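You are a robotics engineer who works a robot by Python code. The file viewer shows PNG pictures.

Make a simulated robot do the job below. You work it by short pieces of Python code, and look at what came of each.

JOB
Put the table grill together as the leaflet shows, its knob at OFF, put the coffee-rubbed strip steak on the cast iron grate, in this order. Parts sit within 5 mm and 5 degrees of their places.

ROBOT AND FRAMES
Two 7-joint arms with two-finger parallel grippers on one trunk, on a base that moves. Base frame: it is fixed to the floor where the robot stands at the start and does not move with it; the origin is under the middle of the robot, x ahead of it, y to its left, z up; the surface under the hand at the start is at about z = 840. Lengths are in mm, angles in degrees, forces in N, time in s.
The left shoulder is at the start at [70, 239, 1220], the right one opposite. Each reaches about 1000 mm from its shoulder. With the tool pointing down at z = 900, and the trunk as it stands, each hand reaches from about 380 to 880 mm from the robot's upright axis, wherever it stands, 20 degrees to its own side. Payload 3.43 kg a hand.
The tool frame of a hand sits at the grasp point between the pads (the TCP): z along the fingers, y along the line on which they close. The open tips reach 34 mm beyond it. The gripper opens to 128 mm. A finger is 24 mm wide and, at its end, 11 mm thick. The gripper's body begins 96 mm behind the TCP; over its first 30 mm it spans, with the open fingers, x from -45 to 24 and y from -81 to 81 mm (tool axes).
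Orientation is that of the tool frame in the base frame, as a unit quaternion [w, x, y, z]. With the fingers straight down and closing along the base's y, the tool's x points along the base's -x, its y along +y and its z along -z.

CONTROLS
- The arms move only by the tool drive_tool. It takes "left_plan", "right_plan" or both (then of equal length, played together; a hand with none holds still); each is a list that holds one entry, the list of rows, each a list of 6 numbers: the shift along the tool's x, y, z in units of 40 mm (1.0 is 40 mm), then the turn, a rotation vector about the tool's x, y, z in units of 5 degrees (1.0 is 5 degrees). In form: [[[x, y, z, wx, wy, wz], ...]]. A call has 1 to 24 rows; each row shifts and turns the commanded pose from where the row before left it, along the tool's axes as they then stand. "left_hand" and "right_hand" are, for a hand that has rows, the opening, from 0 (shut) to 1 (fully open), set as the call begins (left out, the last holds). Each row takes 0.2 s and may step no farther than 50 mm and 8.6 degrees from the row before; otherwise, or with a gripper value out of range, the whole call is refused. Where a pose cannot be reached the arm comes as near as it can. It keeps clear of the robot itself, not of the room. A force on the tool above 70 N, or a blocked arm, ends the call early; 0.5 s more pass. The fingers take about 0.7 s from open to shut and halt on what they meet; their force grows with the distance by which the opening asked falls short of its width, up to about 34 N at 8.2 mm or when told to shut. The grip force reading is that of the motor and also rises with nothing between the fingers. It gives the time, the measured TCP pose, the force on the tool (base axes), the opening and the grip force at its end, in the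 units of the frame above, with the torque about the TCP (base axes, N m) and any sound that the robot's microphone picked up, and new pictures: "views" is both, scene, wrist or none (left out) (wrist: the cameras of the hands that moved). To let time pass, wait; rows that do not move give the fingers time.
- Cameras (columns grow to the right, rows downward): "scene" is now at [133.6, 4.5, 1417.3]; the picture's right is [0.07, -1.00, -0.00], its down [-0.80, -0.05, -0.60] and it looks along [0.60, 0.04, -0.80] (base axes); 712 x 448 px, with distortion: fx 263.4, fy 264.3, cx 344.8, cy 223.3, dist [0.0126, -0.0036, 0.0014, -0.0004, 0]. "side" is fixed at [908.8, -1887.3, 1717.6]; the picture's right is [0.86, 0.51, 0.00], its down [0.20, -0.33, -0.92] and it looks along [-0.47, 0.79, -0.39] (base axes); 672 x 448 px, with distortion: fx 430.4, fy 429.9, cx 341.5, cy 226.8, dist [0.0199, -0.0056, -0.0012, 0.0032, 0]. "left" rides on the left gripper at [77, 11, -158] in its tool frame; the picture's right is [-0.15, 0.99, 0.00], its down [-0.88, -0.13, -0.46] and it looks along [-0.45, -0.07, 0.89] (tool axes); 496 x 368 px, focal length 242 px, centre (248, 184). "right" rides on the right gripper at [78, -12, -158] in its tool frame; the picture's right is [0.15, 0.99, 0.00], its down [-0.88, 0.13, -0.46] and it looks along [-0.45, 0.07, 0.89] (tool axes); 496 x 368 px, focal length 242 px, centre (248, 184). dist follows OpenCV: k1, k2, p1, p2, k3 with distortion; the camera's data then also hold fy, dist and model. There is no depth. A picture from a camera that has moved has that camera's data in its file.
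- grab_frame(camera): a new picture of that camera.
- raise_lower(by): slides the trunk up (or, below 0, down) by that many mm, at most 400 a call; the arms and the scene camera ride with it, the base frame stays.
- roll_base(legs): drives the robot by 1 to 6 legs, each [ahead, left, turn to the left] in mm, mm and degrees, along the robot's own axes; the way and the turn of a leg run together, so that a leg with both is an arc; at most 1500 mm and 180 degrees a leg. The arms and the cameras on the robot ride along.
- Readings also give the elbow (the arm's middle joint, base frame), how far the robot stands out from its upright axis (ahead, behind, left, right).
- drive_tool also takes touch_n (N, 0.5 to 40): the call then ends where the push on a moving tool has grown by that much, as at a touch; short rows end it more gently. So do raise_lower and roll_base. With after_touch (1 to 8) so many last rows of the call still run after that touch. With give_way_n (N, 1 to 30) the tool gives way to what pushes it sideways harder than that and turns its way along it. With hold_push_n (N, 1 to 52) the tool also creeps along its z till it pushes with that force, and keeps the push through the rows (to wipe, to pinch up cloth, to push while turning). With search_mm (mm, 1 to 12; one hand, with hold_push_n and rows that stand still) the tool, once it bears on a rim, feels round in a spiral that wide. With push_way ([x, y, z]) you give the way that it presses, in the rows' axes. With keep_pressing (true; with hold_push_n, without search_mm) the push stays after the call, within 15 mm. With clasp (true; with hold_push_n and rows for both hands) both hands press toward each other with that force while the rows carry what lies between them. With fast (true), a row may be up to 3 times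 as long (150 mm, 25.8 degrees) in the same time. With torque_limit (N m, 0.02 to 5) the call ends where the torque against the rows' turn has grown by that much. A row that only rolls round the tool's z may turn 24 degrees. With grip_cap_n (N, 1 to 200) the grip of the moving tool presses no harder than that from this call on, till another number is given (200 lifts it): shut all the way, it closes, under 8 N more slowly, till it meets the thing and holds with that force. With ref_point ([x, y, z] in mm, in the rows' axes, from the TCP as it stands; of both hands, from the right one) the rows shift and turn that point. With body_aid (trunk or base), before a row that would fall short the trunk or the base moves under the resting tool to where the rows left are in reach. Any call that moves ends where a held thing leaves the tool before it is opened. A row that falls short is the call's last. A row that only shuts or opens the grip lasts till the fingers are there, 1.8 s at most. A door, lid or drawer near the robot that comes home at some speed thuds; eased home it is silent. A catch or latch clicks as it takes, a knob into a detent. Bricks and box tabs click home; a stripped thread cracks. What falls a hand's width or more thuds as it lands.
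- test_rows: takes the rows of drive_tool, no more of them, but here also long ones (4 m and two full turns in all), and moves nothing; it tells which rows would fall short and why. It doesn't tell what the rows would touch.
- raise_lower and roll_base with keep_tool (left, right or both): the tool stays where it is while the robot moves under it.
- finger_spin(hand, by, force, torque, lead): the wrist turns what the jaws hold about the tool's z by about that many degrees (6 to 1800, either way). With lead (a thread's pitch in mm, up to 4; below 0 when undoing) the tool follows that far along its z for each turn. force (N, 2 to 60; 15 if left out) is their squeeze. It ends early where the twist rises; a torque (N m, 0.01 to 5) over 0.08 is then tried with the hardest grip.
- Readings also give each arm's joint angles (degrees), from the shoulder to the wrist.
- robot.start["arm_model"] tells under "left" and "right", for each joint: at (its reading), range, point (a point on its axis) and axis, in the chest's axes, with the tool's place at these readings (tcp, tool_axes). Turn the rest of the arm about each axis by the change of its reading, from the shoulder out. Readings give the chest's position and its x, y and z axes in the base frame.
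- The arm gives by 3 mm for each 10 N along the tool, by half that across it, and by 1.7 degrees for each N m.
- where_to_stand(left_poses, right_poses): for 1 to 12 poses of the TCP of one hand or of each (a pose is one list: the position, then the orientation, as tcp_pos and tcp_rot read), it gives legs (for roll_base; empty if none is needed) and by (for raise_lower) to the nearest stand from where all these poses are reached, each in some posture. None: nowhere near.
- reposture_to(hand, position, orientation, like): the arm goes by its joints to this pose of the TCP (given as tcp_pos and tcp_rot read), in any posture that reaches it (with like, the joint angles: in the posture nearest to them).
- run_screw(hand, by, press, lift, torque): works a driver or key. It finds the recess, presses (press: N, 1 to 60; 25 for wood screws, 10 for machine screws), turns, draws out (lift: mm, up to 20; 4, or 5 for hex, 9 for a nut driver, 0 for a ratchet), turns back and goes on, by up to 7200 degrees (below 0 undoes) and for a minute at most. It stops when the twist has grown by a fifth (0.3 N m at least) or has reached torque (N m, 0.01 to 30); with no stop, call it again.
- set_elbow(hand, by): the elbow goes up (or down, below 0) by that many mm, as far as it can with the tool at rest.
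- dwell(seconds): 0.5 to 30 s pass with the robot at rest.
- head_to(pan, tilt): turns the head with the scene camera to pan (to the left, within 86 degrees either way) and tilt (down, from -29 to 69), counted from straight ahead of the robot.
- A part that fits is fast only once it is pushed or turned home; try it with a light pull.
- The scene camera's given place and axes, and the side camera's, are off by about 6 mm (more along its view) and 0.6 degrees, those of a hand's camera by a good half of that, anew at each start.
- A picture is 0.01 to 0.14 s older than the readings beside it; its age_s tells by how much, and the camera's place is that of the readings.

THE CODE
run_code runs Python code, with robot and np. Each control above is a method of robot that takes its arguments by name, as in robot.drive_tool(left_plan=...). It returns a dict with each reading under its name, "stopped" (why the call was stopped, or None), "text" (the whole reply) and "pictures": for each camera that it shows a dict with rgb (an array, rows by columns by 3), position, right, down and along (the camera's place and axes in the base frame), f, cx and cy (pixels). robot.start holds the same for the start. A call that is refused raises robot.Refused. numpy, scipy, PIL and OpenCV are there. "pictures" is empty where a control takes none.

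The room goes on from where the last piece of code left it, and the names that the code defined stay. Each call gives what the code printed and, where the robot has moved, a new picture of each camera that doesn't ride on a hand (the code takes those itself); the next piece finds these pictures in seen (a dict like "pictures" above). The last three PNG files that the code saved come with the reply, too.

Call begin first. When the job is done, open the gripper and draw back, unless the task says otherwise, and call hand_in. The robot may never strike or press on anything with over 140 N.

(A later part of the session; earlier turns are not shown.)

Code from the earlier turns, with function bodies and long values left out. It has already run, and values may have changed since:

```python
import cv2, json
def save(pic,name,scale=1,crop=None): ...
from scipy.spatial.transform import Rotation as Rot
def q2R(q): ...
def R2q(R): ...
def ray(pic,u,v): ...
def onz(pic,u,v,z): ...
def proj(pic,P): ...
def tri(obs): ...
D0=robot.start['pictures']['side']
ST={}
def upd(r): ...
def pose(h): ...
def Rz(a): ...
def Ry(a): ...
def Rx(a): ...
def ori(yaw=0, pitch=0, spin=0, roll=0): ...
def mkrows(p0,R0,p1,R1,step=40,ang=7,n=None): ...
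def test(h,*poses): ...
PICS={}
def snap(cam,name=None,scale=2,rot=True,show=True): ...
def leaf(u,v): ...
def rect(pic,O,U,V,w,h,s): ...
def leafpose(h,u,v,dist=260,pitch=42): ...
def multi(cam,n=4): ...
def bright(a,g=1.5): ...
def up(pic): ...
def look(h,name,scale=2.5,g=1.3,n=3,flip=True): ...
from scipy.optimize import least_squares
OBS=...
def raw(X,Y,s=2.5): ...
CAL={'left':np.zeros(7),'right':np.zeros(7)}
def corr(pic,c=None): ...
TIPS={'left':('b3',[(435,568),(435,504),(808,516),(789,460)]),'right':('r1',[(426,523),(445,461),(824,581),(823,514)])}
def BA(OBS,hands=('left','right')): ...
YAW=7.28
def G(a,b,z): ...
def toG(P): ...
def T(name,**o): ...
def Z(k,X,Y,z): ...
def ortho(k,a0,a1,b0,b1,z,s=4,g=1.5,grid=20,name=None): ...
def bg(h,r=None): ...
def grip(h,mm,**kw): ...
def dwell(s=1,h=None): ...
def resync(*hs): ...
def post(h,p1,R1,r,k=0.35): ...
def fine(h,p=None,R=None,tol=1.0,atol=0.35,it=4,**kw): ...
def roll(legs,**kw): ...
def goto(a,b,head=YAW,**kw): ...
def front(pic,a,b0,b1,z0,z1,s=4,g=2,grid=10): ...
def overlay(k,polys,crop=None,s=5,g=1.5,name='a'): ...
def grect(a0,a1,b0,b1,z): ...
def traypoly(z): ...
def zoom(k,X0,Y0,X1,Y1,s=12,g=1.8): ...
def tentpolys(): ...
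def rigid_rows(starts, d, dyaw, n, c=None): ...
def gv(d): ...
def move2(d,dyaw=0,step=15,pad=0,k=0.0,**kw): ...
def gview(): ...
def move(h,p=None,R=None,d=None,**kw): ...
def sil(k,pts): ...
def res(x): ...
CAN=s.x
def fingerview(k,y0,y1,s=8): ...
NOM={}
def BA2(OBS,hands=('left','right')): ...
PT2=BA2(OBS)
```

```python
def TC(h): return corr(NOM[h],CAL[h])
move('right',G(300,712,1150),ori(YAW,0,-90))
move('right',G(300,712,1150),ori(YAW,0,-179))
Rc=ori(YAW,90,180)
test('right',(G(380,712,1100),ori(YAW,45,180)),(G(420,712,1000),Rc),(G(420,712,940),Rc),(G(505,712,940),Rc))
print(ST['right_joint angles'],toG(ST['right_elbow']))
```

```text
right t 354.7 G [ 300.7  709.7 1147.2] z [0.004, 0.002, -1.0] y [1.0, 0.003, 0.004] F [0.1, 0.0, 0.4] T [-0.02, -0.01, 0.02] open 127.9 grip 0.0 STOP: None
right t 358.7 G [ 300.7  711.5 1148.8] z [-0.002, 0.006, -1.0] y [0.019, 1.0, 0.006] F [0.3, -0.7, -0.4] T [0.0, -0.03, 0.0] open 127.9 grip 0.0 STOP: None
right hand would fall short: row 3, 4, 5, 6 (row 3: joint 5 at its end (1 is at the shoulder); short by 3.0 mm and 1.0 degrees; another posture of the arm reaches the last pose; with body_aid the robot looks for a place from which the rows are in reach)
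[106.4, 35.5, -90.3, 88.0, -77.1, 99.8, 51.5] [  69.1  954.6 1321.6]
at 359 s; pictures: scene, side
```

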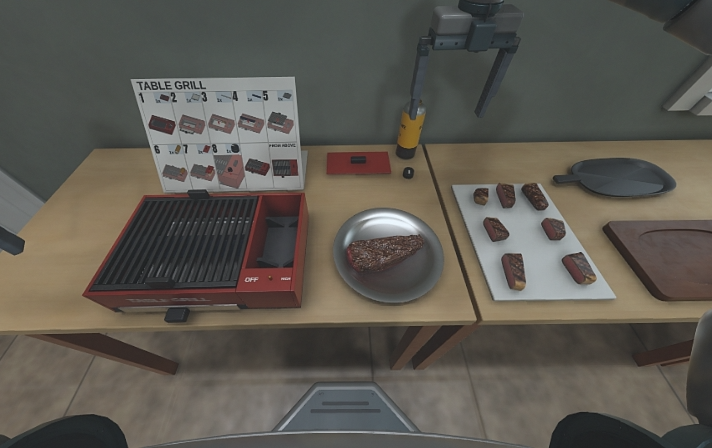

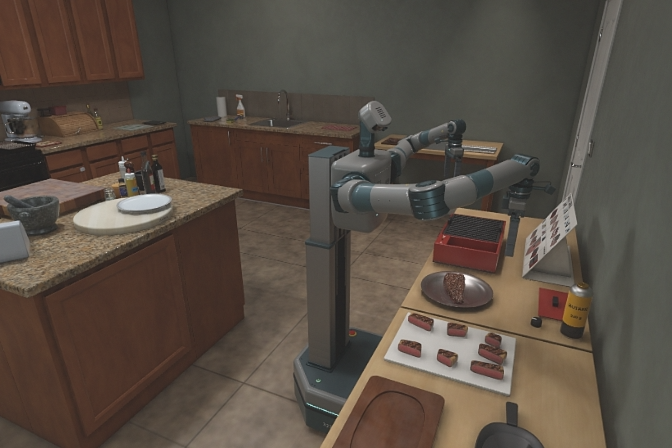

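```python
r=upd(robot.raise_lower(by=-130,keep_tool='both')); resync(); bg('left');bg('right',r)
print(ST['right_joint angles'],toG(ST['right_elbow']),ST['chest position'])
C=G(525.8,711.4,0)
for yaw in(-30,-15,0,15,30,45):
  for pit in (90,80):
    R=ori(YAW+yaw,pit,180); z=R[:,2]; zh=np.array([z[0],z[1],0]); c=C+[0,0,940]
    print(yaw,pit,end=' ')
    test('right',(c-zh*140+[0,0,160],ori(YAW+yaw,45,180)),(c-zh*110+[0,0,70],R),(c-zh*110,R),(c-z*25,R),(c-z*25+[0,0,100],R))
```

```text
left t 363.7 G [ -28.9  -31.2 1130.1] z [0.002, -0.002, -1.0] y [-0.493, -0.87, 0.001] F [0.9, 0.0, 1.0] T [-0.01, -0.02, -0.01] open 127.7 grip 0.0 STOP: None
right t 363.7 G [ 300.5  711.7 1149. ] z [-0.0, 0.006, -1.0] y [0.019, 1.0, 0.006] F [-0.1, -0.0, 0.0] T [-0.0, 0.04, 0.0] open 127.9 grip 0.0 STOP: None
[116.4, 30.6, -88.1, 75.4, -71.2, 110.2, 46.5] [  63.8  923.7 1258.6] [63.2, -368.0, 1086.8]
-30 90 every row is in reach
-30 80 every row is in reach
-15 90 right hand would fall short: row 5, 6, 7 (row 5: joint 3, 5 at its end (1 is at the shoulder); short by 35.0 mm and 1.0 degrees; another posture of the arm reaches the last pose; with body_aid the robot looks for a place from which the rows are in reach)
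-15 80 every row is in reach
0 90 right hand would fall short: row 4, 5, 6, 7 (row 4: joint 5 at its end (1 is at the shoulder); short by 30.0 mm and 15.0 degrees; another posture of the arm reaches the last pose; with body_aid the robot looks for a place from which the rows are in reach)
0 80 right hand would fall short: row 4, 5, 6, 7 (row 4: joint 5 at its end (1 is at the shoulder); short by 14.0 mm and 5.0 degrees; another posture of the arm reaches the last pose; with body_aid the robot looks for a place from which the rows are in reach)
15 90 every row is in reach
15 80 every row is in reach
30 90 every row is in reach
30 80 every row is in reach
45 90 every row is in reach
45 80 every row is in reach
at 364 s; pictures: scene, side
```

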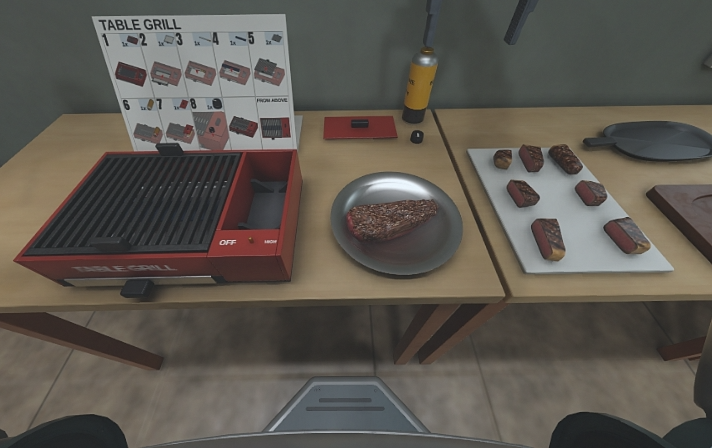

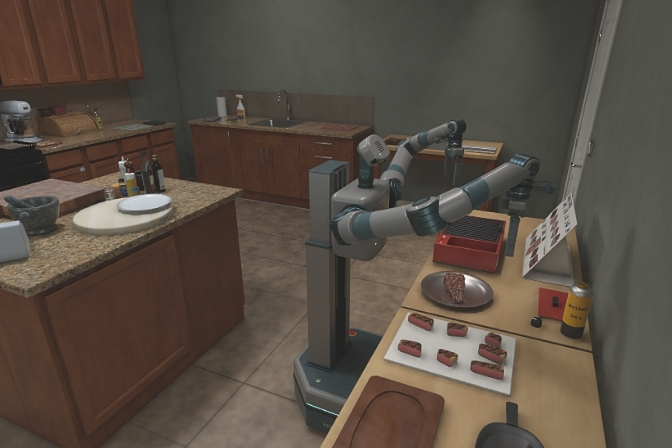

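```python
Rc=ori(YAW+22,90,180); zc=Rc[:,2]; C=G(525.8,711.4,0)
move('right',C-zc*130+[0,0,1130],ori(YAW+22,45,180),hand=105/128)
move('right',C-zc*100+[0,0,1030],Rc)
print(ST['right_joint angles'],toG(ST['right_elbow']))
fine('right',C-zc*75+[0,0,975],Rc,step=20)
print(ST['right_joint angles'],toG(ST['right_elbow']))
look('right','c3',g=1.4,flip=False);
```

```text
right t 365.9 G [ 405.5  761.4 1126.9] z [0.658, -0.265, -0.704] y [0.374, 0.927, 0.0] F [0.7, 0.4, -0.7] T [-0.03, 0.01, -0.01] open 105.0 grip 0.1 STOP: None
right t 368.1 G [ 433.3  749.2 1030.5] z [0.926, -0.377, 0.0] y [0.377, 0.926, -0.001] F [-0.7, 0.0, 0.6] T [-0.01, -0.02, 0.02] open 105.0 grip 0.1 STOP: None
[54.4, 51.0, -48.4, 108.6, -162.5, 29.4, 51.5] [ -35.9 1049.6  936.6]
right t 370.1 G [ 442.4  747.9 1010.2] z [0.926, -0.377, 0.001] y [0.377, 0.926, -0.004] F [-0.4, -0.3, -0.3] T [-0.02, 0.01, -0.02] open 105.0 grip 0.1 STOP: stopped in row 4 (right hand): the arm was blocked (forearm on something outside); the commanded pose is now the measured one
    ['the right forearm leant on something, up to 37 N', 'stops so far: 1', 'stopped in row 4 (right hand): the arm was blocked (forearm on something outside); the commanded pose is now the measured one']
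[51.3, 48.6, -46.0, 106.1, -162.8, 27.7, 48.6] [ -36.2 1040.1  917.8]
at 370 s; pictures: scene, side, c3.png
```

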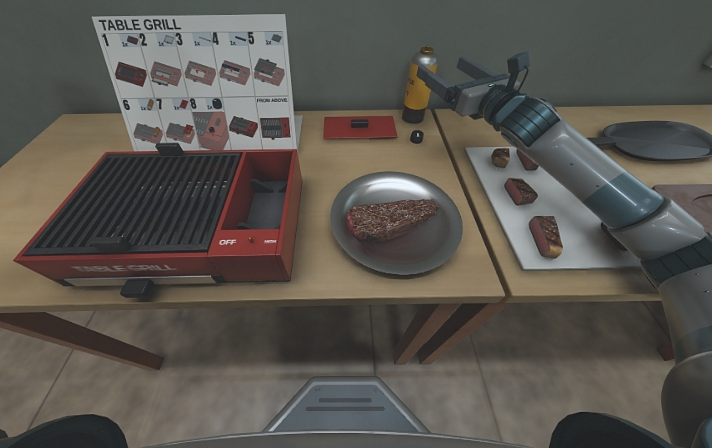

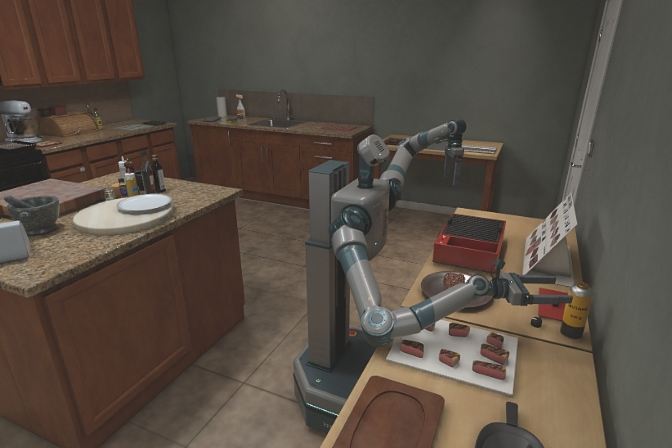

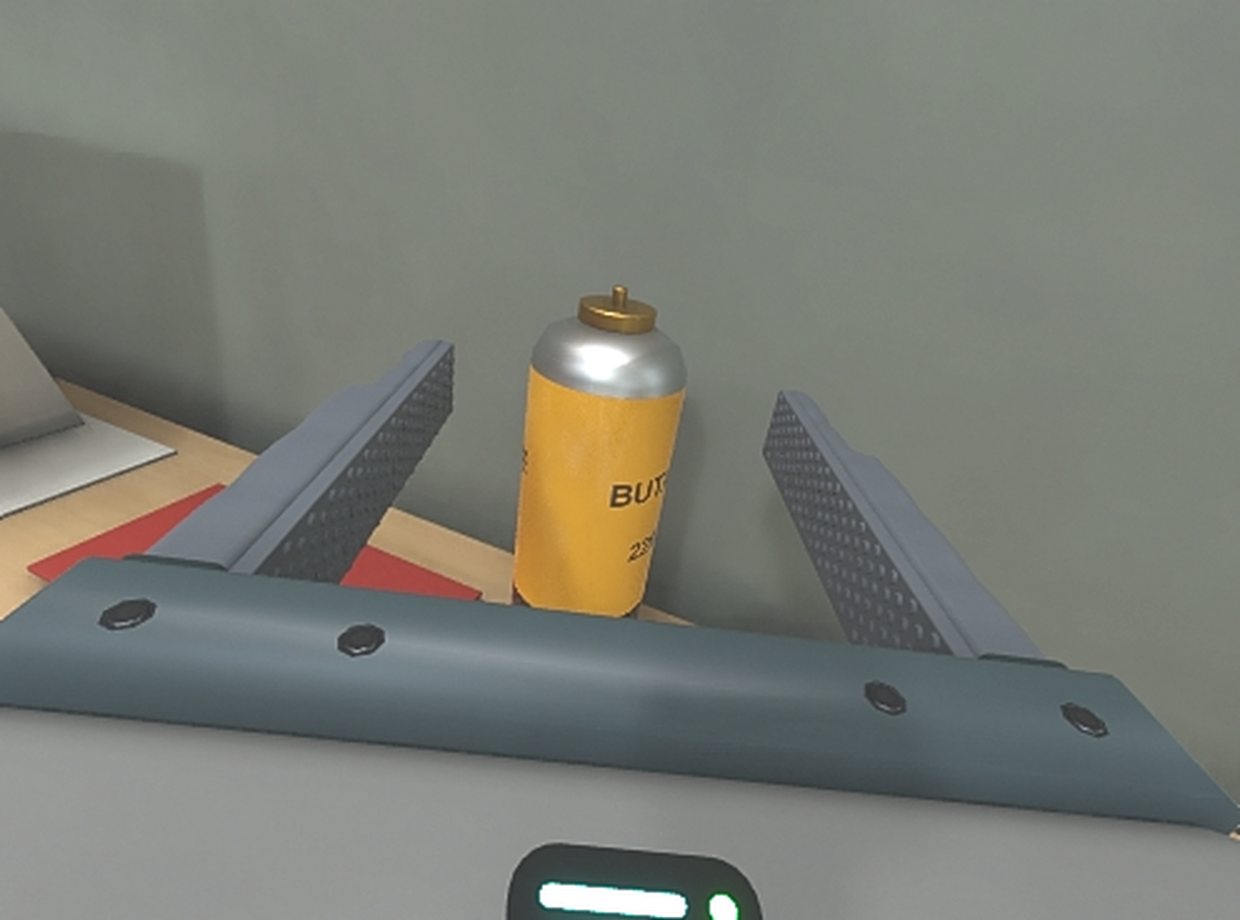

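```python
r=upd(robot.raise_lower(by=130)); resync(); bg('right',r)
print(ST['right_joint angles'],toG(ST['right_elbow']),ST['chest position'])
sd=multi('side')
save(np.hstack([np.asarray(D0['rgb'])[270:448,310:600],np.asarray(sd['rgb'])[270:448,310:600]]),'a.png',2.8)
AM=robot.start['arm_model']
def chest():
    return np.array(ST['chest position'],float),np.array(ST['chest axes'],float).T
def FK(h,q,ch=None):
    m=AM[h]; Rr=np.eye(3);t=np.zeros(3);pts=[]
    for i in range(7):
        p=np.array(m['point'][i]);ax=np.array(m['axis'][i]);ax=ax/np.linalg.norm(ax)
        pts.append(Rr@p+t)
        Q=Rot.from_rotvec(ax*np.radians(q[i]-m['at'][i])).as_matrix()
        t=Rr@(p-Q@p)+t;Rr=Rr@Q
    c,A=ch or chest()
    return c+A@(Rr@np.array(m['tcp'])+t),A@Rr@np.array(m['tool_axes']).T,[c+A@p for p in pts]
p,R,pts=FK('right',ST['right_joint angles']); print(p,pose('right')[0],np.round(R,2).tolist(),np.round(pose('right')[1],2).tolist(),pts[3],ST['right_elbow'])
```

```text
right t 372.3 G [ 443.5  748.2 1139.3] z [0.926, -0.377, 0.001] y [0.377, 0.926, -0.004] F [0.4, 0.1, -1.1] T [-0.0, 0.03, 0.03] open 105.0 grip 0.0 STOP: None
    ['stops so far: 1']
[51.3, 48.6, -46.0, 106.0, -162.9, 27.6, 48.5] [ -33.5 1038.  1047.3] [62.1, -369.4, 1216.7]
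[ 869.  -529.6 1142.3] [ 873.7 -529.  1139.3] [[-0.0, 0.49, 0.87], [-0.0, -0.87, 0.49], [1.0, -0.0, 0.0]] [[0.0, 0.49, 0.87], [-0.0, -0.87, 0.49], [1.0, -0.0, 0.0]] [ 434.8 -876.1 1047.6] [437.3, -876.9, 1047.3]
at 372 s; pictures: scene, side, a.png
```

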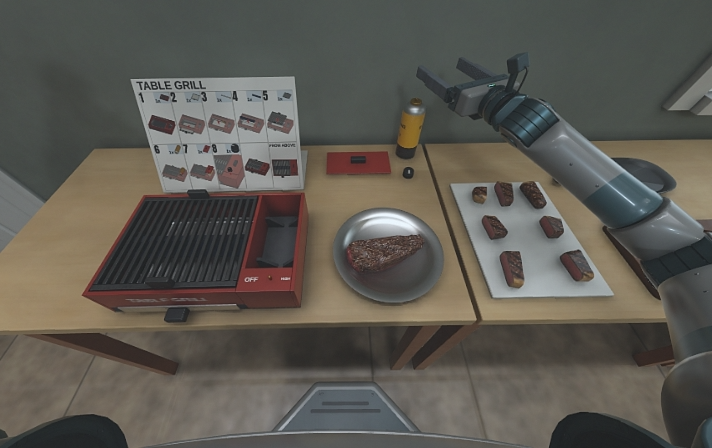

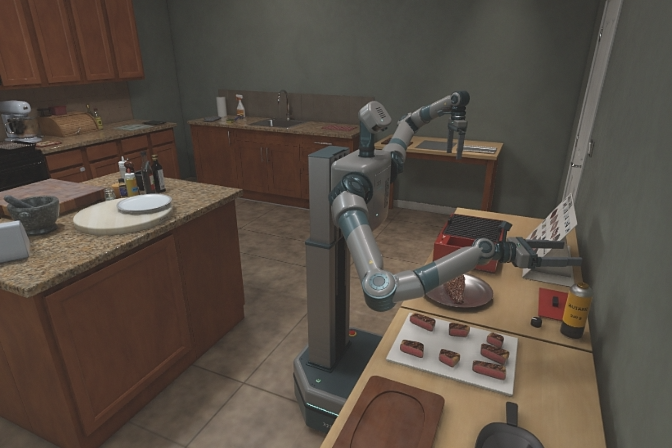

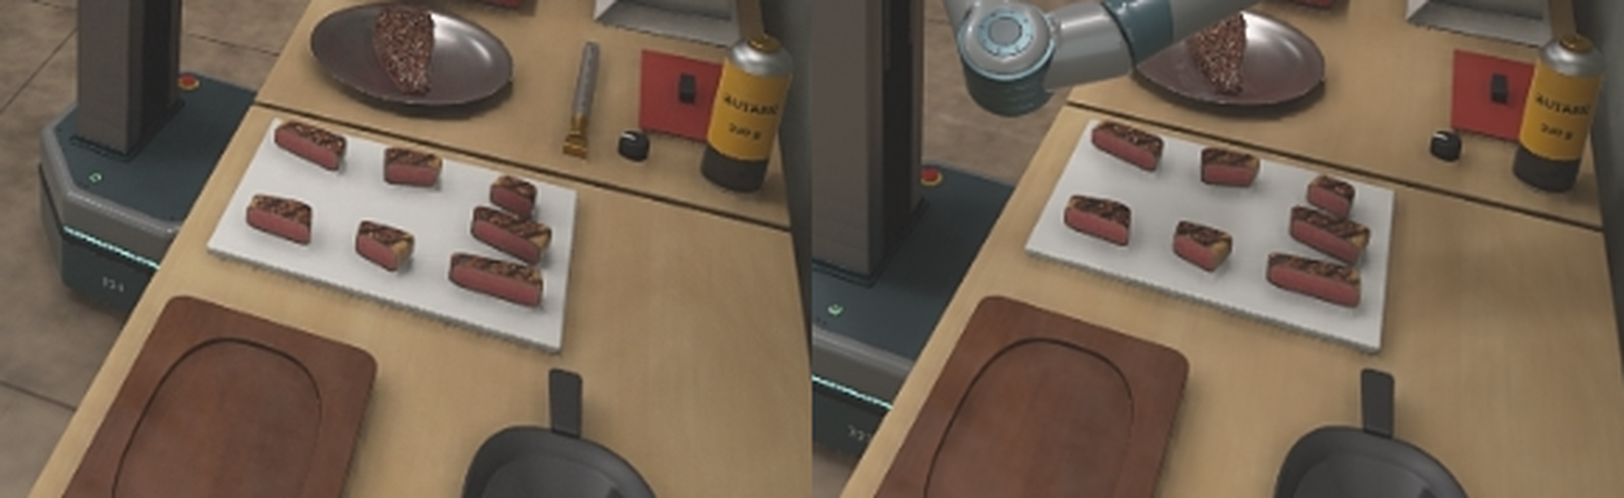

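```python
def IK(h,p,R,q0,ez=None,ch=None,w=0.02):
    lo,hi=np.array(AM[h]['range']).T
    def res(q):
        pp,RR,pts=FK(h,q,ch); r=list((pp-p))+list(np.degrees(Rot.from_matrix(RR@R.T).as_rotvec())*3)
        r+=list(w*(q-q0))
        if ez is not None: r.append(0.1*(pts[3][2]-ez))
        return r
    s=least_squares(res,np.clip(q0,lo+1,hi-1),bounds=(lo,hi)); pp,RR,pts=FK(h,s.x,ch)
    return s.x,np.linalg.norm(s.fun[:6]),toG(pts[3]),toG(pts[5])
for yaw in(-25,0,22):
    R=ori(YAW+yaw,90,180); p=C-R[:,2]*27+[0,0,945]
    for q0 in([60,40,-80,90,-170,50,60],[60,40,-80,90,-20,-50,-110],[60,40,-80,90,20,-50,-140]):
      for ez in(1100,1180):
        print(yaw,ez,*IK('right',p,R,np.array(q0,float),ez))
```

```text
-25 1100 [  91.7    6.2 -145.8   76.3 -164.    85.8  142.8] 1.8275059892236396 [ 147.8  762.1 1203.5] [288.7 598.1 943.6]
-25 1180 [  92.     6.3 -146.2   76.8 -164.    85.5  143.2] 0.4731771699761995 [ 147.8  762.5 1205.9] [287.8 599.7 944.7]
-25 1100 [  74.8   19.4 -109.    76.9  -11.3  -86.6  -63.7] 0.01765383908601326 [ 114.9  846.9 1099. ] [287.5 600.2 945. ]
-25 1180 [  87.7   11.6 -135.1   76.9    7.4  -87.2  -45.2] 0.03429687643439416 [ 141.8  797.4 1177.9] [287.4 600.2 945. ]
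-25 1100 [  74.8   19.4 -109.    76.9  -11.3  -86.6  -63.6] 0.02352250160507133 [ 115.   846.9 1099. ] [287.5 600.2 945. ]
-25 1180 [  87.7   11.6 -135.2   76.9    7.4  -87.2  -45.1] 0.03723604952745149 [ 141.8  797.3 1178. ] [287.5 600.2 945. ]
0 1100 [  31.9  -23.    29.6   85.7 -149.6   30.1  -61.5] 1.5366693130049132 [-41.7 578.6 892.3] [264.  712.6 945.9]
0 1180 [  32.   -23.    29.8   85.6 -149.6   30.3  -61.6] 2.1423997357974365 [-41.1 578.7 892.7] [264.5 713.1 946.2]
0 1100 [  72.9   33.6 -106.    85.9  -29.8  -60.3  -59.8] 0.018651597521108995 [  71.4  943.6 1099.1] [262.8 711.4 945. ]
0 1180 [  87.4   26.4 -132.8   85.9  -21.7  -68.2  -41.6] 0.02973240746973385 [ 109.9  902.6 1178.2] [262.8 711.4 945. ]
0 1100 [  72.8   33.6 -106.    85.9  -29.8  -60.3  -59.8] 0.0324158289579149 [  71.3  943.7 1099. ] [262.8 711.3 945. ]
0 1180 [  87.4   26.5 -132.7   85.9  -21.7  -68.2  -41.7] 0.04005622178397653 [ 109.9  902.7 1178.1] [262.8 711.4 945. ]
22 1100 [  39.2   32.4  -41.6   79.7 -164.     6.    31.1] 4.257759926124183 [-28.4 942.8 944.3] [284.7 815.1 948.5]
22 1180 [  40.2   33.2  -43.2   79.5 -164.     5.7   32.5] 6.367216425606019 [-26.2 947.4 950.1] [286.  817.5 950.4]
22 1100 [  71.    40.9 -102.    80.2  -60.8  -32.8  -35.5] 0.0505956693595135 [  39.6  988.3 1099.2] [281.9 809.8 945. ]
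22 1180 [  87.3   34.  -133.4   80.2  -54.1  -48.4  -20.3] 0.044808191827515345 [  83.2  952.7 1178.3] [281.9 809.9 945. ]
22 1100 [  70.9   40.9 -102.    80.2  -60.7  -32.8  -35.5] 0.07901743086409513 [  39.5  988.3 1099. ] [281.9 809.8 945.1]
22 1180 [  87.3   34.  -133.4   80.2  -54.1  -48.4  -20.3] 0.06244153876029528 [  83.2  952.8 1178.3] [281.9 809.8 945. ]
at 372 s; pictures: none, as the robot has not moved
```

```python
Rc=ori(YAW,90,180); zc=Rc[:,2]
pp=G(400,712,1160)
q,e,el,wr=IK('right',pp,Rc,np.array([80,40,-106,100,-30,-40,-60.]),1260); print(q,e,el,wr)
q0=np.array(ST['right_joint angles'])
ok=True
for t in np.linspace(0,1,9):
    p,R,pts=FK('right',q0+(q-q0)*t); tip=toG(p+34*R[:,2]); print(t,tip,toG(pts[3]),toG(pts[5])); ok&=tip[0]<520 and tip[2]>1070
if ok:
    r=upd(robot.reposture_to(hand='right',position=list(map(float,pp)),orientation=R2q(Rc),like=list(map(float,q)))); resync(); bg('right',r)
    print(ST['right_joint angles'],toG(ST['right_elbow']))
```

```text
[  99.5   44.4 -112.5  119.6   -6.8  -74.   -72.2] 0.00937698272862014 [  40.  1010.2 1259.8] [ 164.  712. 1160.]
0.0 [ 470.3  735.5 1142.5] [ -35.9 1036.9 1047.6] [ 220.   836.7 1141.3]
0.125 [ 422.4  627.2 1164.6] [ -17.1 1032.4 1068.9] [ 218.7  803.7 1149.2]
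0.25 [ 369.4  558.9 1202.7] [  -0.6 1028.1 1092.2] [ 214.5  775.  1155.3]
0.375 [ 334.   528.5 1246.3] [  13.4 1024.2 1117.3] [ 208.2  751.  1159.3]
0.5 [ 328.7  527.1 1281.2] [  24.6 1020.6 1143.8] [ 200.3  732.2 1161.5]
0.625 [ 352.3  546.3 1293.5] [  33.  1017.4 1171.6] [ 191.5  718.9 1162.2]
0.75 [ 391.2  582.5 1274.7] [  38.5 1014.6 1200.4] [ 182.3  711.1 1161.8]
0.875 [ 425.2  637.2 1226. ] [  40.8 1012.2 1229.9] [ 173.1  708.8 1160.9]
1.0 [ 434.  712. 1160.] [  40.  1010.2 1259.8] [ 164.  712. 1160.]
right t 377.1 G [ 399.1  712.5 1159.9] z [1.0, 0.001, -0.003] y [-0.001, 1.0, 0.004] F [0.5, -0.1, 0.3] T [-0.03, -0.01, -0.04] open 105.0 grip 0.1 STOP: None
    ['stops so far: 1']
[97.4, 45.4, -109.1, 120.7, -6.7, -74.5, -75.1] [  39.3 1015.5 1247.8]
at 377 s; pictures: scene, side
```

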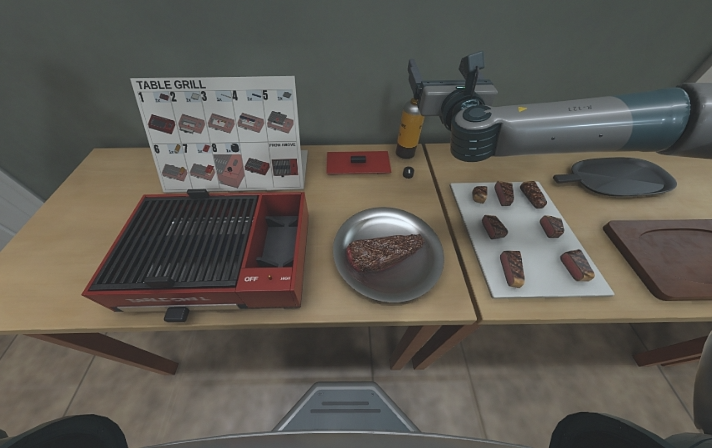

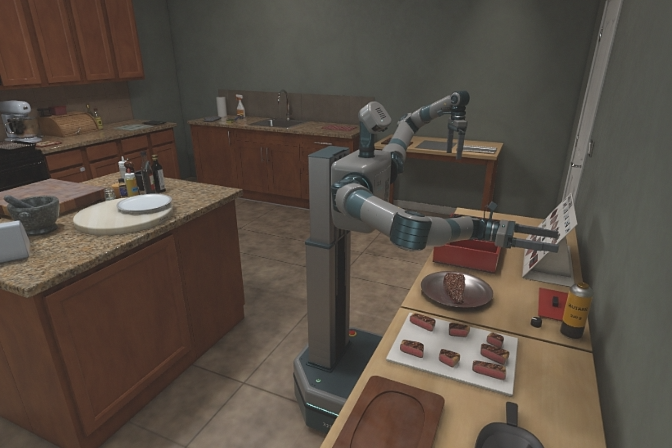

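```python
for a,z in((450,1100),(470,1040),(490,1000)):
    r=move('right',G(a,711.4,z),Rc,step=15)
    el=toG(ST['right_elbow']); print(ST['right_joint angles'],el)
    if r['stopped'] or el[2]<1060: break
look('right','c4',g=1.4,flip=False);
```

```text
right t 378.9 G [ 451.6  711.3 1100.9] z [1.0, 0.004, 0.006] y [-0.004, 1.0, -0.007] F [-0.2, -0.1, 0.0] T [-0.01, -0.02, -0.03] open 105.0 grip 0.0 STOP: None
    ['stops so far: 1']
[91.1, 41.3, -110.0, 108.9, -13.6, -69.0, -69.6] [  61.8  993.6 1207.5]
right t 380.5 G [ 469.5  709.8 1038. ] z [1.0, -0.005, 0.005] y [0.005, 1.0, -0.004] F [0.4, 0.2, 0.2] T [-0.03, -0.02, -0.04] open 105.0 grip 0.2 STOP: None
    ['stops so far: 1']
[84.6, 38.6, -110.9, 101.5, -20.6, -66.7, -64.5] [  64.7  973.7 1175.3]
right t 381.7 G [ 489.9  710.8 1000.1] z [1.0, 0.001, -0.001] y [-0.001, 1.0, -0.004] F [-0.4, -0.2, -0.2] T [0.02, -0.01, -0.01] open 105.0 grip 0.1 STOP: None
    ['stops so far: 1']
[81.9, 35.9, -111.8, 94.5, -23.1, -64.2, -60.9] [  74.3  960.1 1155. ]
at 382 s; pictures: scene, side, c4.png
```

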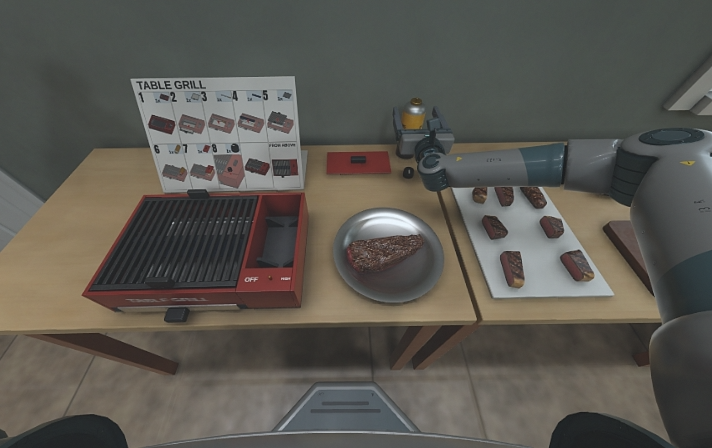

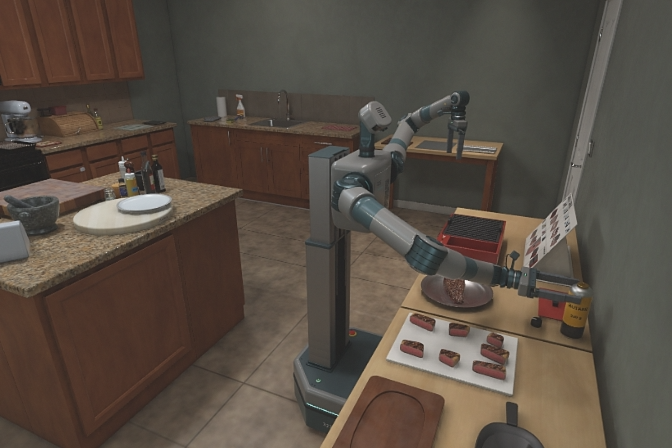

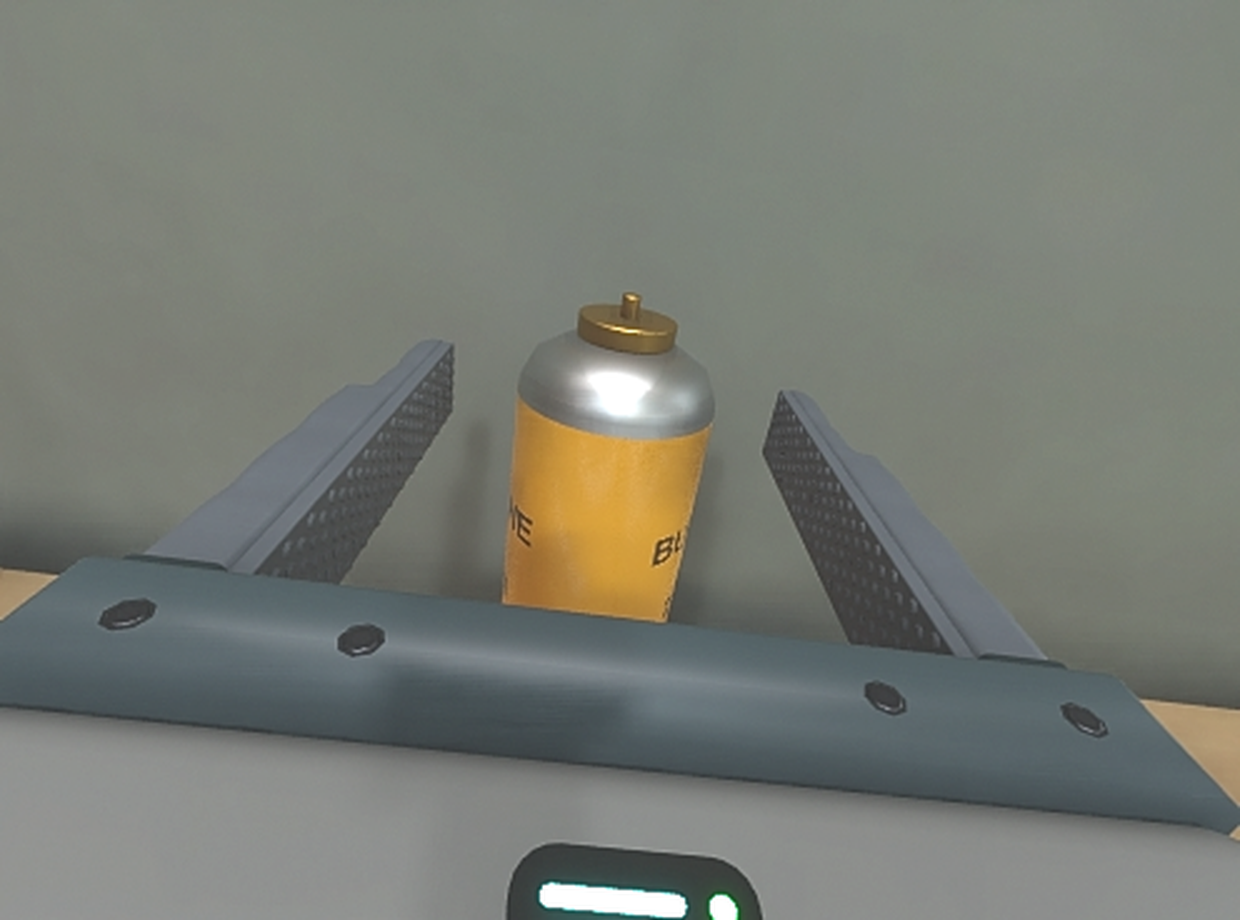

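```python
un=lambda X,Y:(1240-X,920-Y)
T('nozzle',c2=(670,468),c3=un(620,288),c4=un(631,296))
rays=sil('c4',[un(*p) for p in[(517,405),(502,598),(713,428),(668,620)]])+sil('c3',[un(*p) for p in[(530,368),(514,580),(685,395),(644,598)]])+sil('u1',[(455,292),(474,360)])
def res(x): return [abs(np.cross(d[:2]/np.linalg.norm(d[:2]),x[:2]-p[:2]))-x[2] for p,d in rays]
s=least_squares(res,CAN); print(toG(list(s.x[:2])+[0]),s.x[2],s.fun)
```

```text
nozzle G [ 523.9  711.8 1036.8] base [ 948.8 -482.7 1036.8] [0.6, 1.4, 1.7]
[526.3 712.3   0. ] 32.76111633252531 [ 0.2  0.4 -0.5 -0.2 -0.1 -0.6 -0.1  0.4  1.3 -0.8]
at 382 s; pictures: none, as the robot has not moved
```

```python
r=move('right',G(499.3,712,970),Rc,step=8); print(toG(ST['right_elbow']))
r=move('right',G(499.3,712,948),Rc,step=4,touch_n=4); print(toG(ST['right_elbow']))
if not r['stopped']:
    look('right','c5',g=1.4,flip=False)
    grip('right',74)
    grip('right',0,grip_cap_n=12)
    dwell(.8,'right')
    grip('right',0,grip_cap_n=200)
    dwell(.5,'right')
    gp=pose('right')
    look('right','c6',g=1.4,flip=False)
```

```text
right t 382.9 G [500.3 711.6 971.6] z [1.0, -0.0, -0.003] y [0.0, 1.0, -0.003] F [-0.1, -0.1, -0.5] T [-0.01, -0.0, 0.04] open 105.0 grip 0.1 STOP: None
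    ['stops so far: 1']
[  82.6  949.2 1137.1]
right t 384.6 G [500.7 711.6 946.3] z [1.0, -0.002, -0.001] y [0.002, 1.0, -0.002] F [-0.2, -0.7, 0.4] T [0.02, 0.01, 0.0] open 105.0 grip 0.0 STOP: None
    ['stops so far: 1']
[  81.1  943.1 1116.1]
right t 385.3 G [498.4 711.6 947.7] z [1.0, -0.0, -0.003] y [0.0, 1.0, 0.008] F [0.3, 0.2, 0.7] T [0.0, 0.0, 0.02] open 74.0 grip 0.0 STOP: None
    ['stops so far: 1']
right t 386.5 G [499.5 711.2 946.9] z [1.0, -0.0, 0.001] y [0.0, 1.0, 0.003] F [-0.2, 0.6, 0.0] T [0.06, 0.01, 0.04] open 65.4 grip 10.1 STOP: None
    ['stops so far: 1']
right t 387.3 G [499.5 711.2 946.9] z [1.0, -0.0, 0.001] y [0.0, 1.0, 0.003] F [0.0, 1.2, 0.2] T [0.06, -0.01, -0.05] open 65.4 grip 9.6 STOP: None
    ['stops so far: 1']
right t 387.8 G [499.6 711.2 946.9] z [1.0, -0.0, 0.001] y [0.0, 1.0, 0.003] F [0.9, -0.3, -0.6] T [0.04, -0.0, 0.0] open 65.3 grip 33.0 STOP: None
    ['stops so far: 1']
right t 388.3 G [499.6 711.2 946.9] z [1.0, 0.004, 0.003] y [-0.004, 1.0, 0.004] F [0.6, 0.2, -0.3] T [0.05, 0.01, -0.02] open 65.3 grip 33.1 STOP: None
    ['stops so far: 1']
at 388 s; pictures: scene, side, c5.png, c6.png
```

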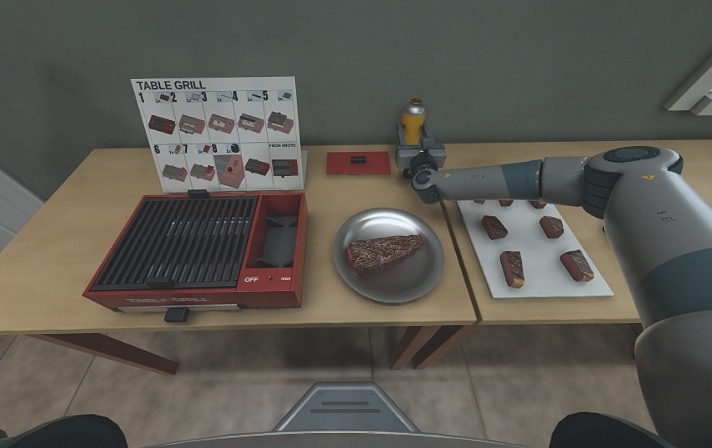

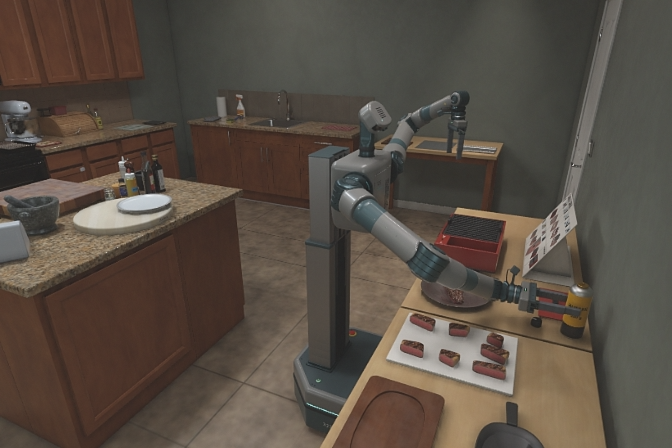

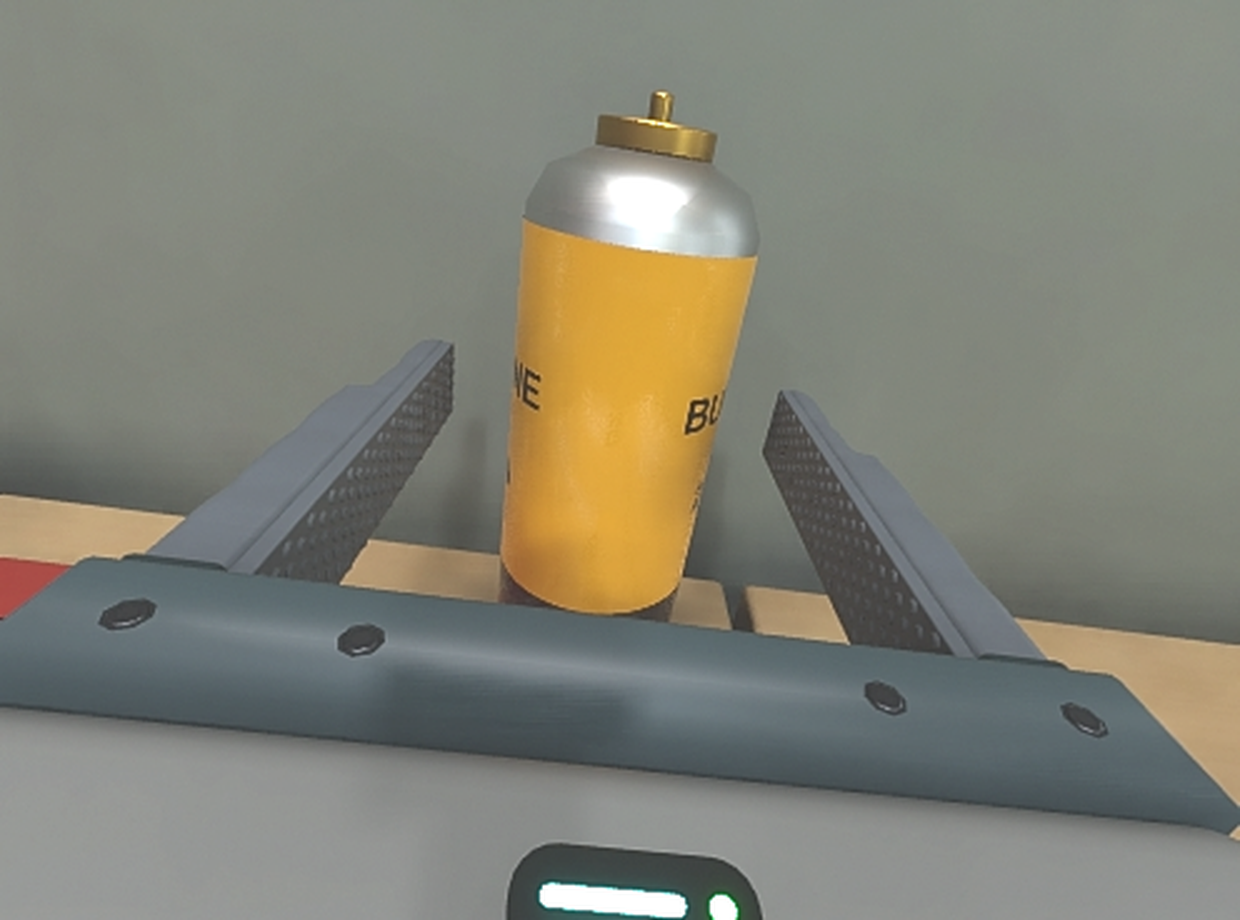

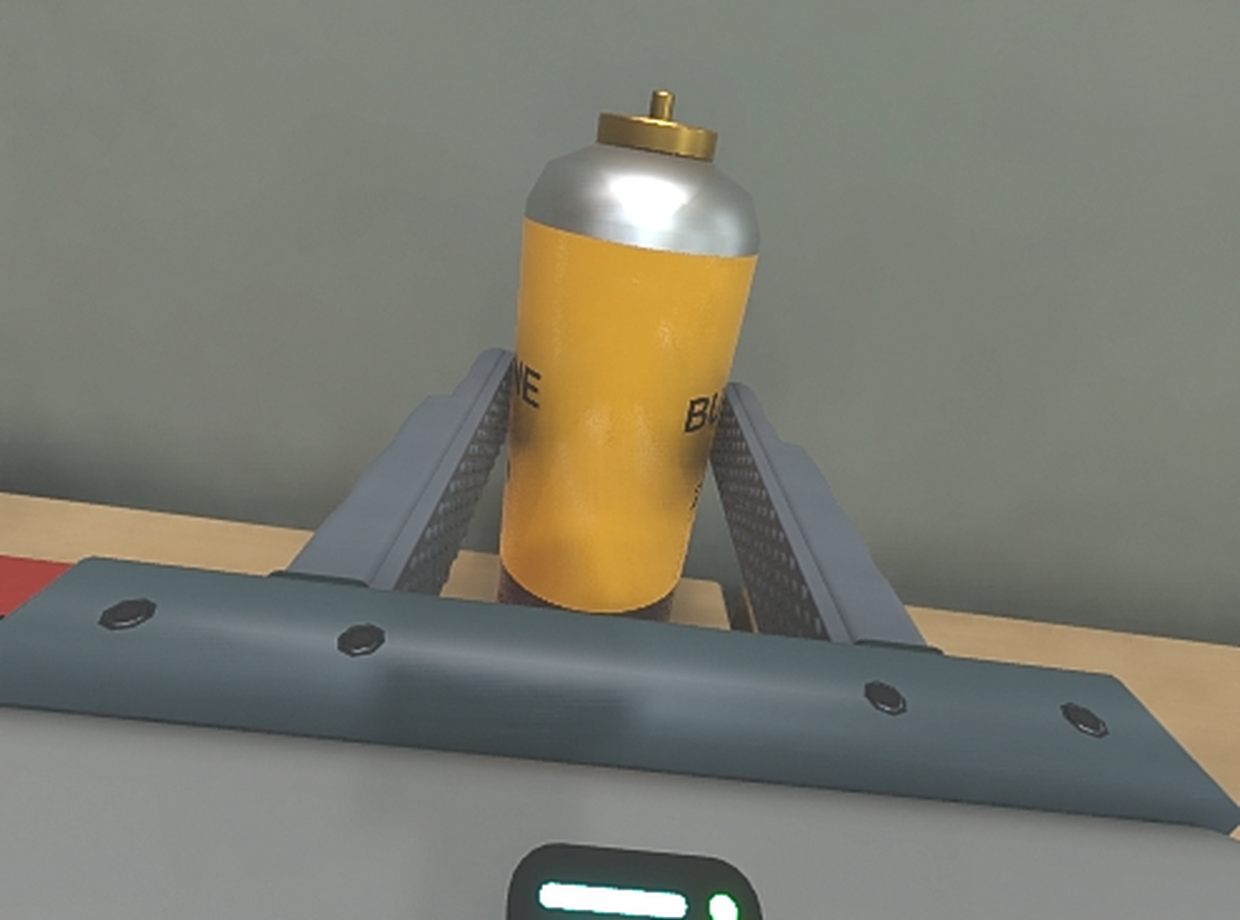

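```python
tc=TC('right')
rs=[ray(tc,X/2.5,Y/2.5) for X,Y in[(524,222),(501,552),(757,258),(680,580)]]
def res(x): return [abs(np.cross(d[1:]/np.linalg.norm(d[1:]),x[:2]-p[1:]))-32.8 for p,d in rs]
s=least_squares(res,[0,26]); print('axis y,z',s.x,s.fun)
p,d=ray(tc,664/2.5,91/2.5); print('nozzle',p+d*(s.x[1]-p[2])/d[2])
move('right',d=[0,0,25],step=6)
dwell(.5,'right')
move('right',G(470,712,1100),Rc,step=15)
look('right','c7',g=1.4,flip=False)
test('right',(G(400,690,1130),ori(YAW,60,180)),(G(260,620,1100),ori(YAW,0,180)),(G(220,520,1080),ori(YAW,0,90)),(G(150,345,1060),ori(YAW,0,0)),(G(140,345,925),ori(YAW,0,0)))
```

```text
axis y,z [ 0.3 29. ] [ 0.2 -0.2 -0.2  0.2]
nozzle [88.1 -0.1 29. ]
right t 389.7 G [500.3 713.1 971.4] z [1.0, 0.001, -0.003] y [-0.001, 1.0, 0.004] F [-0.3, 0.3, -3.0] T [0.01, -0.08, 0.01] open 65.3 grip 33.0 STOP: None
    ['stops so far: 1']
right t 390.2 G [500.4 713.2 971.4] z [1.0, 0.001, -0.002] y [-0.001, 1.0, 0.004] F [-0.0, 0.1, -3.2] T [0.01, -0.07, -0.01] open 65.3 grip 32.8 STOP: None
    ['stops so far: 1']
right t 393.2 G [ 469.2  712.  1100.7] z [1.0, -0.0, 0.001] y [0.0, 1.0, 0.003] F [-0.2, 0.1, -3.5] T [0.02, -0.07, 0.0] open 65.3 grip 33.0 STOP: None
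    ['stops so far: 1']
every row is in reach
at 393 s; pictures: scene, side, c7.png
```

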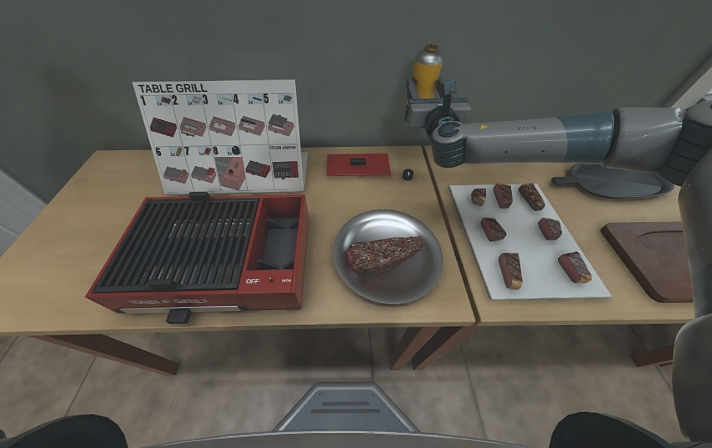

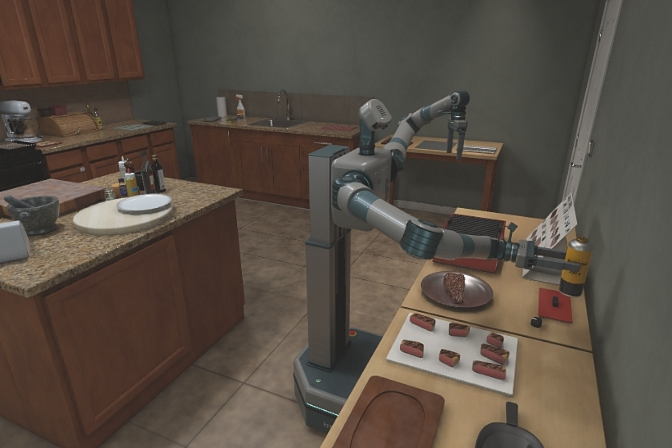

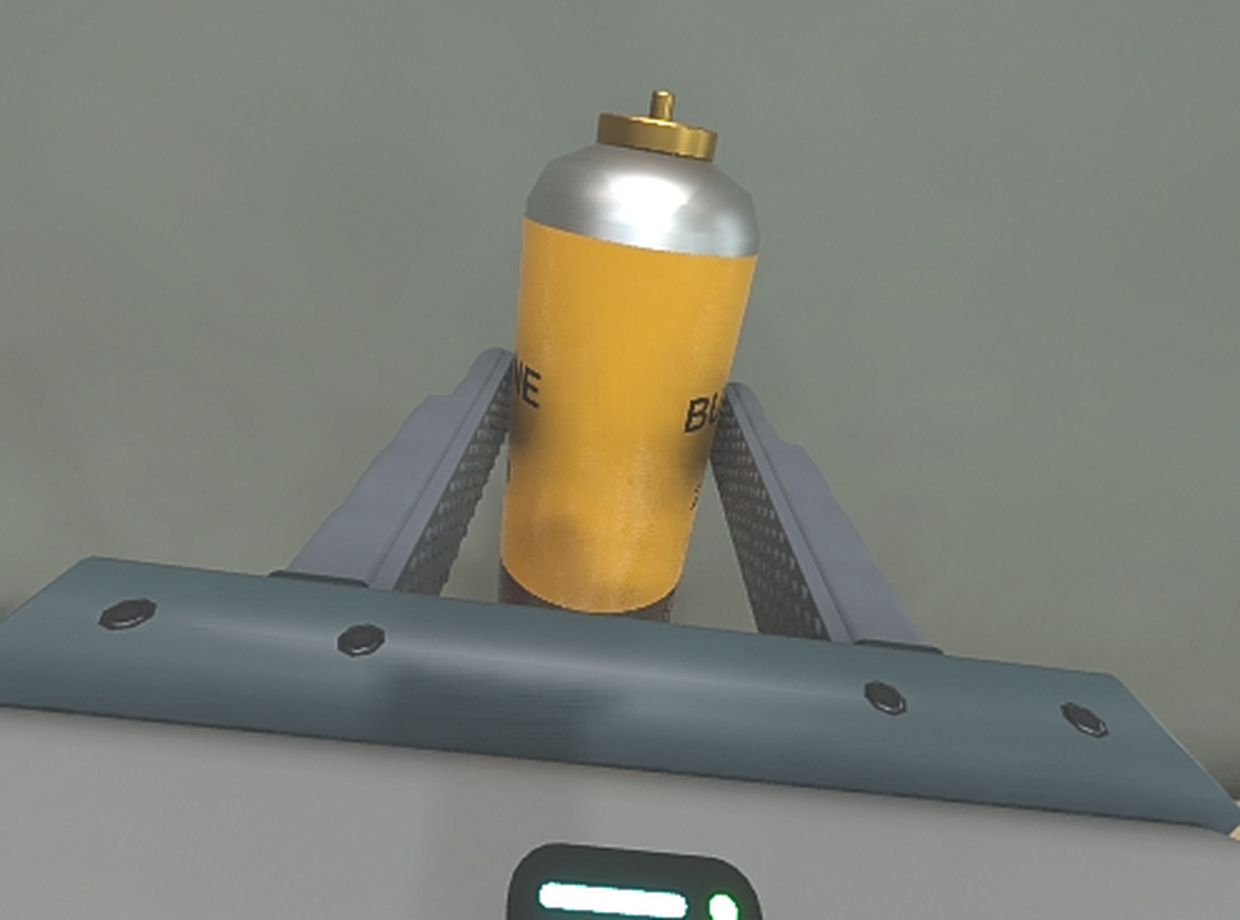

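```python
for p,R in((G(400,690,1100),ori(YAW,60,180)),(G(320,650,1080),ori(YAW,30,180)),(G(250,620,1060),ori(YAW,0,180)),(G(220,560,1060),ori(YAW,0,90)),(G(180,480,1060),ori(YAW,0,0))):
    r=move('right',p,R,step=25,ang=5); el=toG(ST['right_elbow']); print(ST['right_joint angles'],el)
    if r['stopped'] or el[2]<1080 or 'out of reach' in r['text']: break
look('right','c8',g=1.4);
```

```text
right t 395.2 G [ 399.7  690.7 1100.8] z [0.868, 0.001, -0.496] y [-0.001, 1.0, 0.002] F [-0.0, 0.3, -3.9] T [0.01, -0.07, -0.02] open 65.3 grip 33.0 STOP: None
    ['stops so far: 1']
[103.6, 40.9, -109.3, 115.3, 31.8, -67.2, -87.0] [  51.5  990.9 1297.1]
right t 397.2 G [ 320.1  651.9 1079.9] z [0.503, -0.001, -0.864] y [-0.0, 1.0, -0.001] F [0.2, -0.2, -3.3] T [-0.02, -0.0, 0.02] open 65.3 grip 33.0 STOP: None
    ['stops so far: 1']
[109.4, 36.0, -106.4, 112.7, 72.4, -72.3, -100.0] [  66.3  959.4 1339.2]
right t 399.7 G [ 248.7  618.6 1058.8] z [0.0, -0.002, -1.0] y [0.003, 1.0, -0.002] F [0.6, -0.8, -2.8] T [0.0, 0.07, 0.0] open 65.3 grip 33.4 STOP: None
    ['stops so far: 1']
[106.4, 30.2, -102.2, 101.7, 103.0, -83.3, -111.6] [  93.3  920.7 1328.2]
right t 404.1 G [ 219.8  560.5 1059.3] z [-0.002, 0.001, -1.0] y [-1.0, 0.002, 0.002] F [-0.1, 0.8, -3.0] T [-0.06, -0.02, -0.02] open 65.3 grip 33.2 STOP: None
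    ['stops so far: 1']
[112.4, 22.8, -108.9, 104.3, 107.9, -76.0, -15.2] [  96.8  873.4 1369.6]
right t 408.5 G [ 180.1  478.8 1059.5] z [-0.004, -0.002, -1.0] y [-0.001, -1.0, 0.002] F [-0.7, 0.0, -3.4] T [0.0, -0.08, 0.0] open 65.3 grip 33.0 STOP: None
    ['stops so far: 1']
[120.9, 10.1, -117.7, 105.0, 116.8, -63.7, 80.0] [  95.4  779.7 1435.9]
at 409 s; pictures: scene, side, c8.png
```

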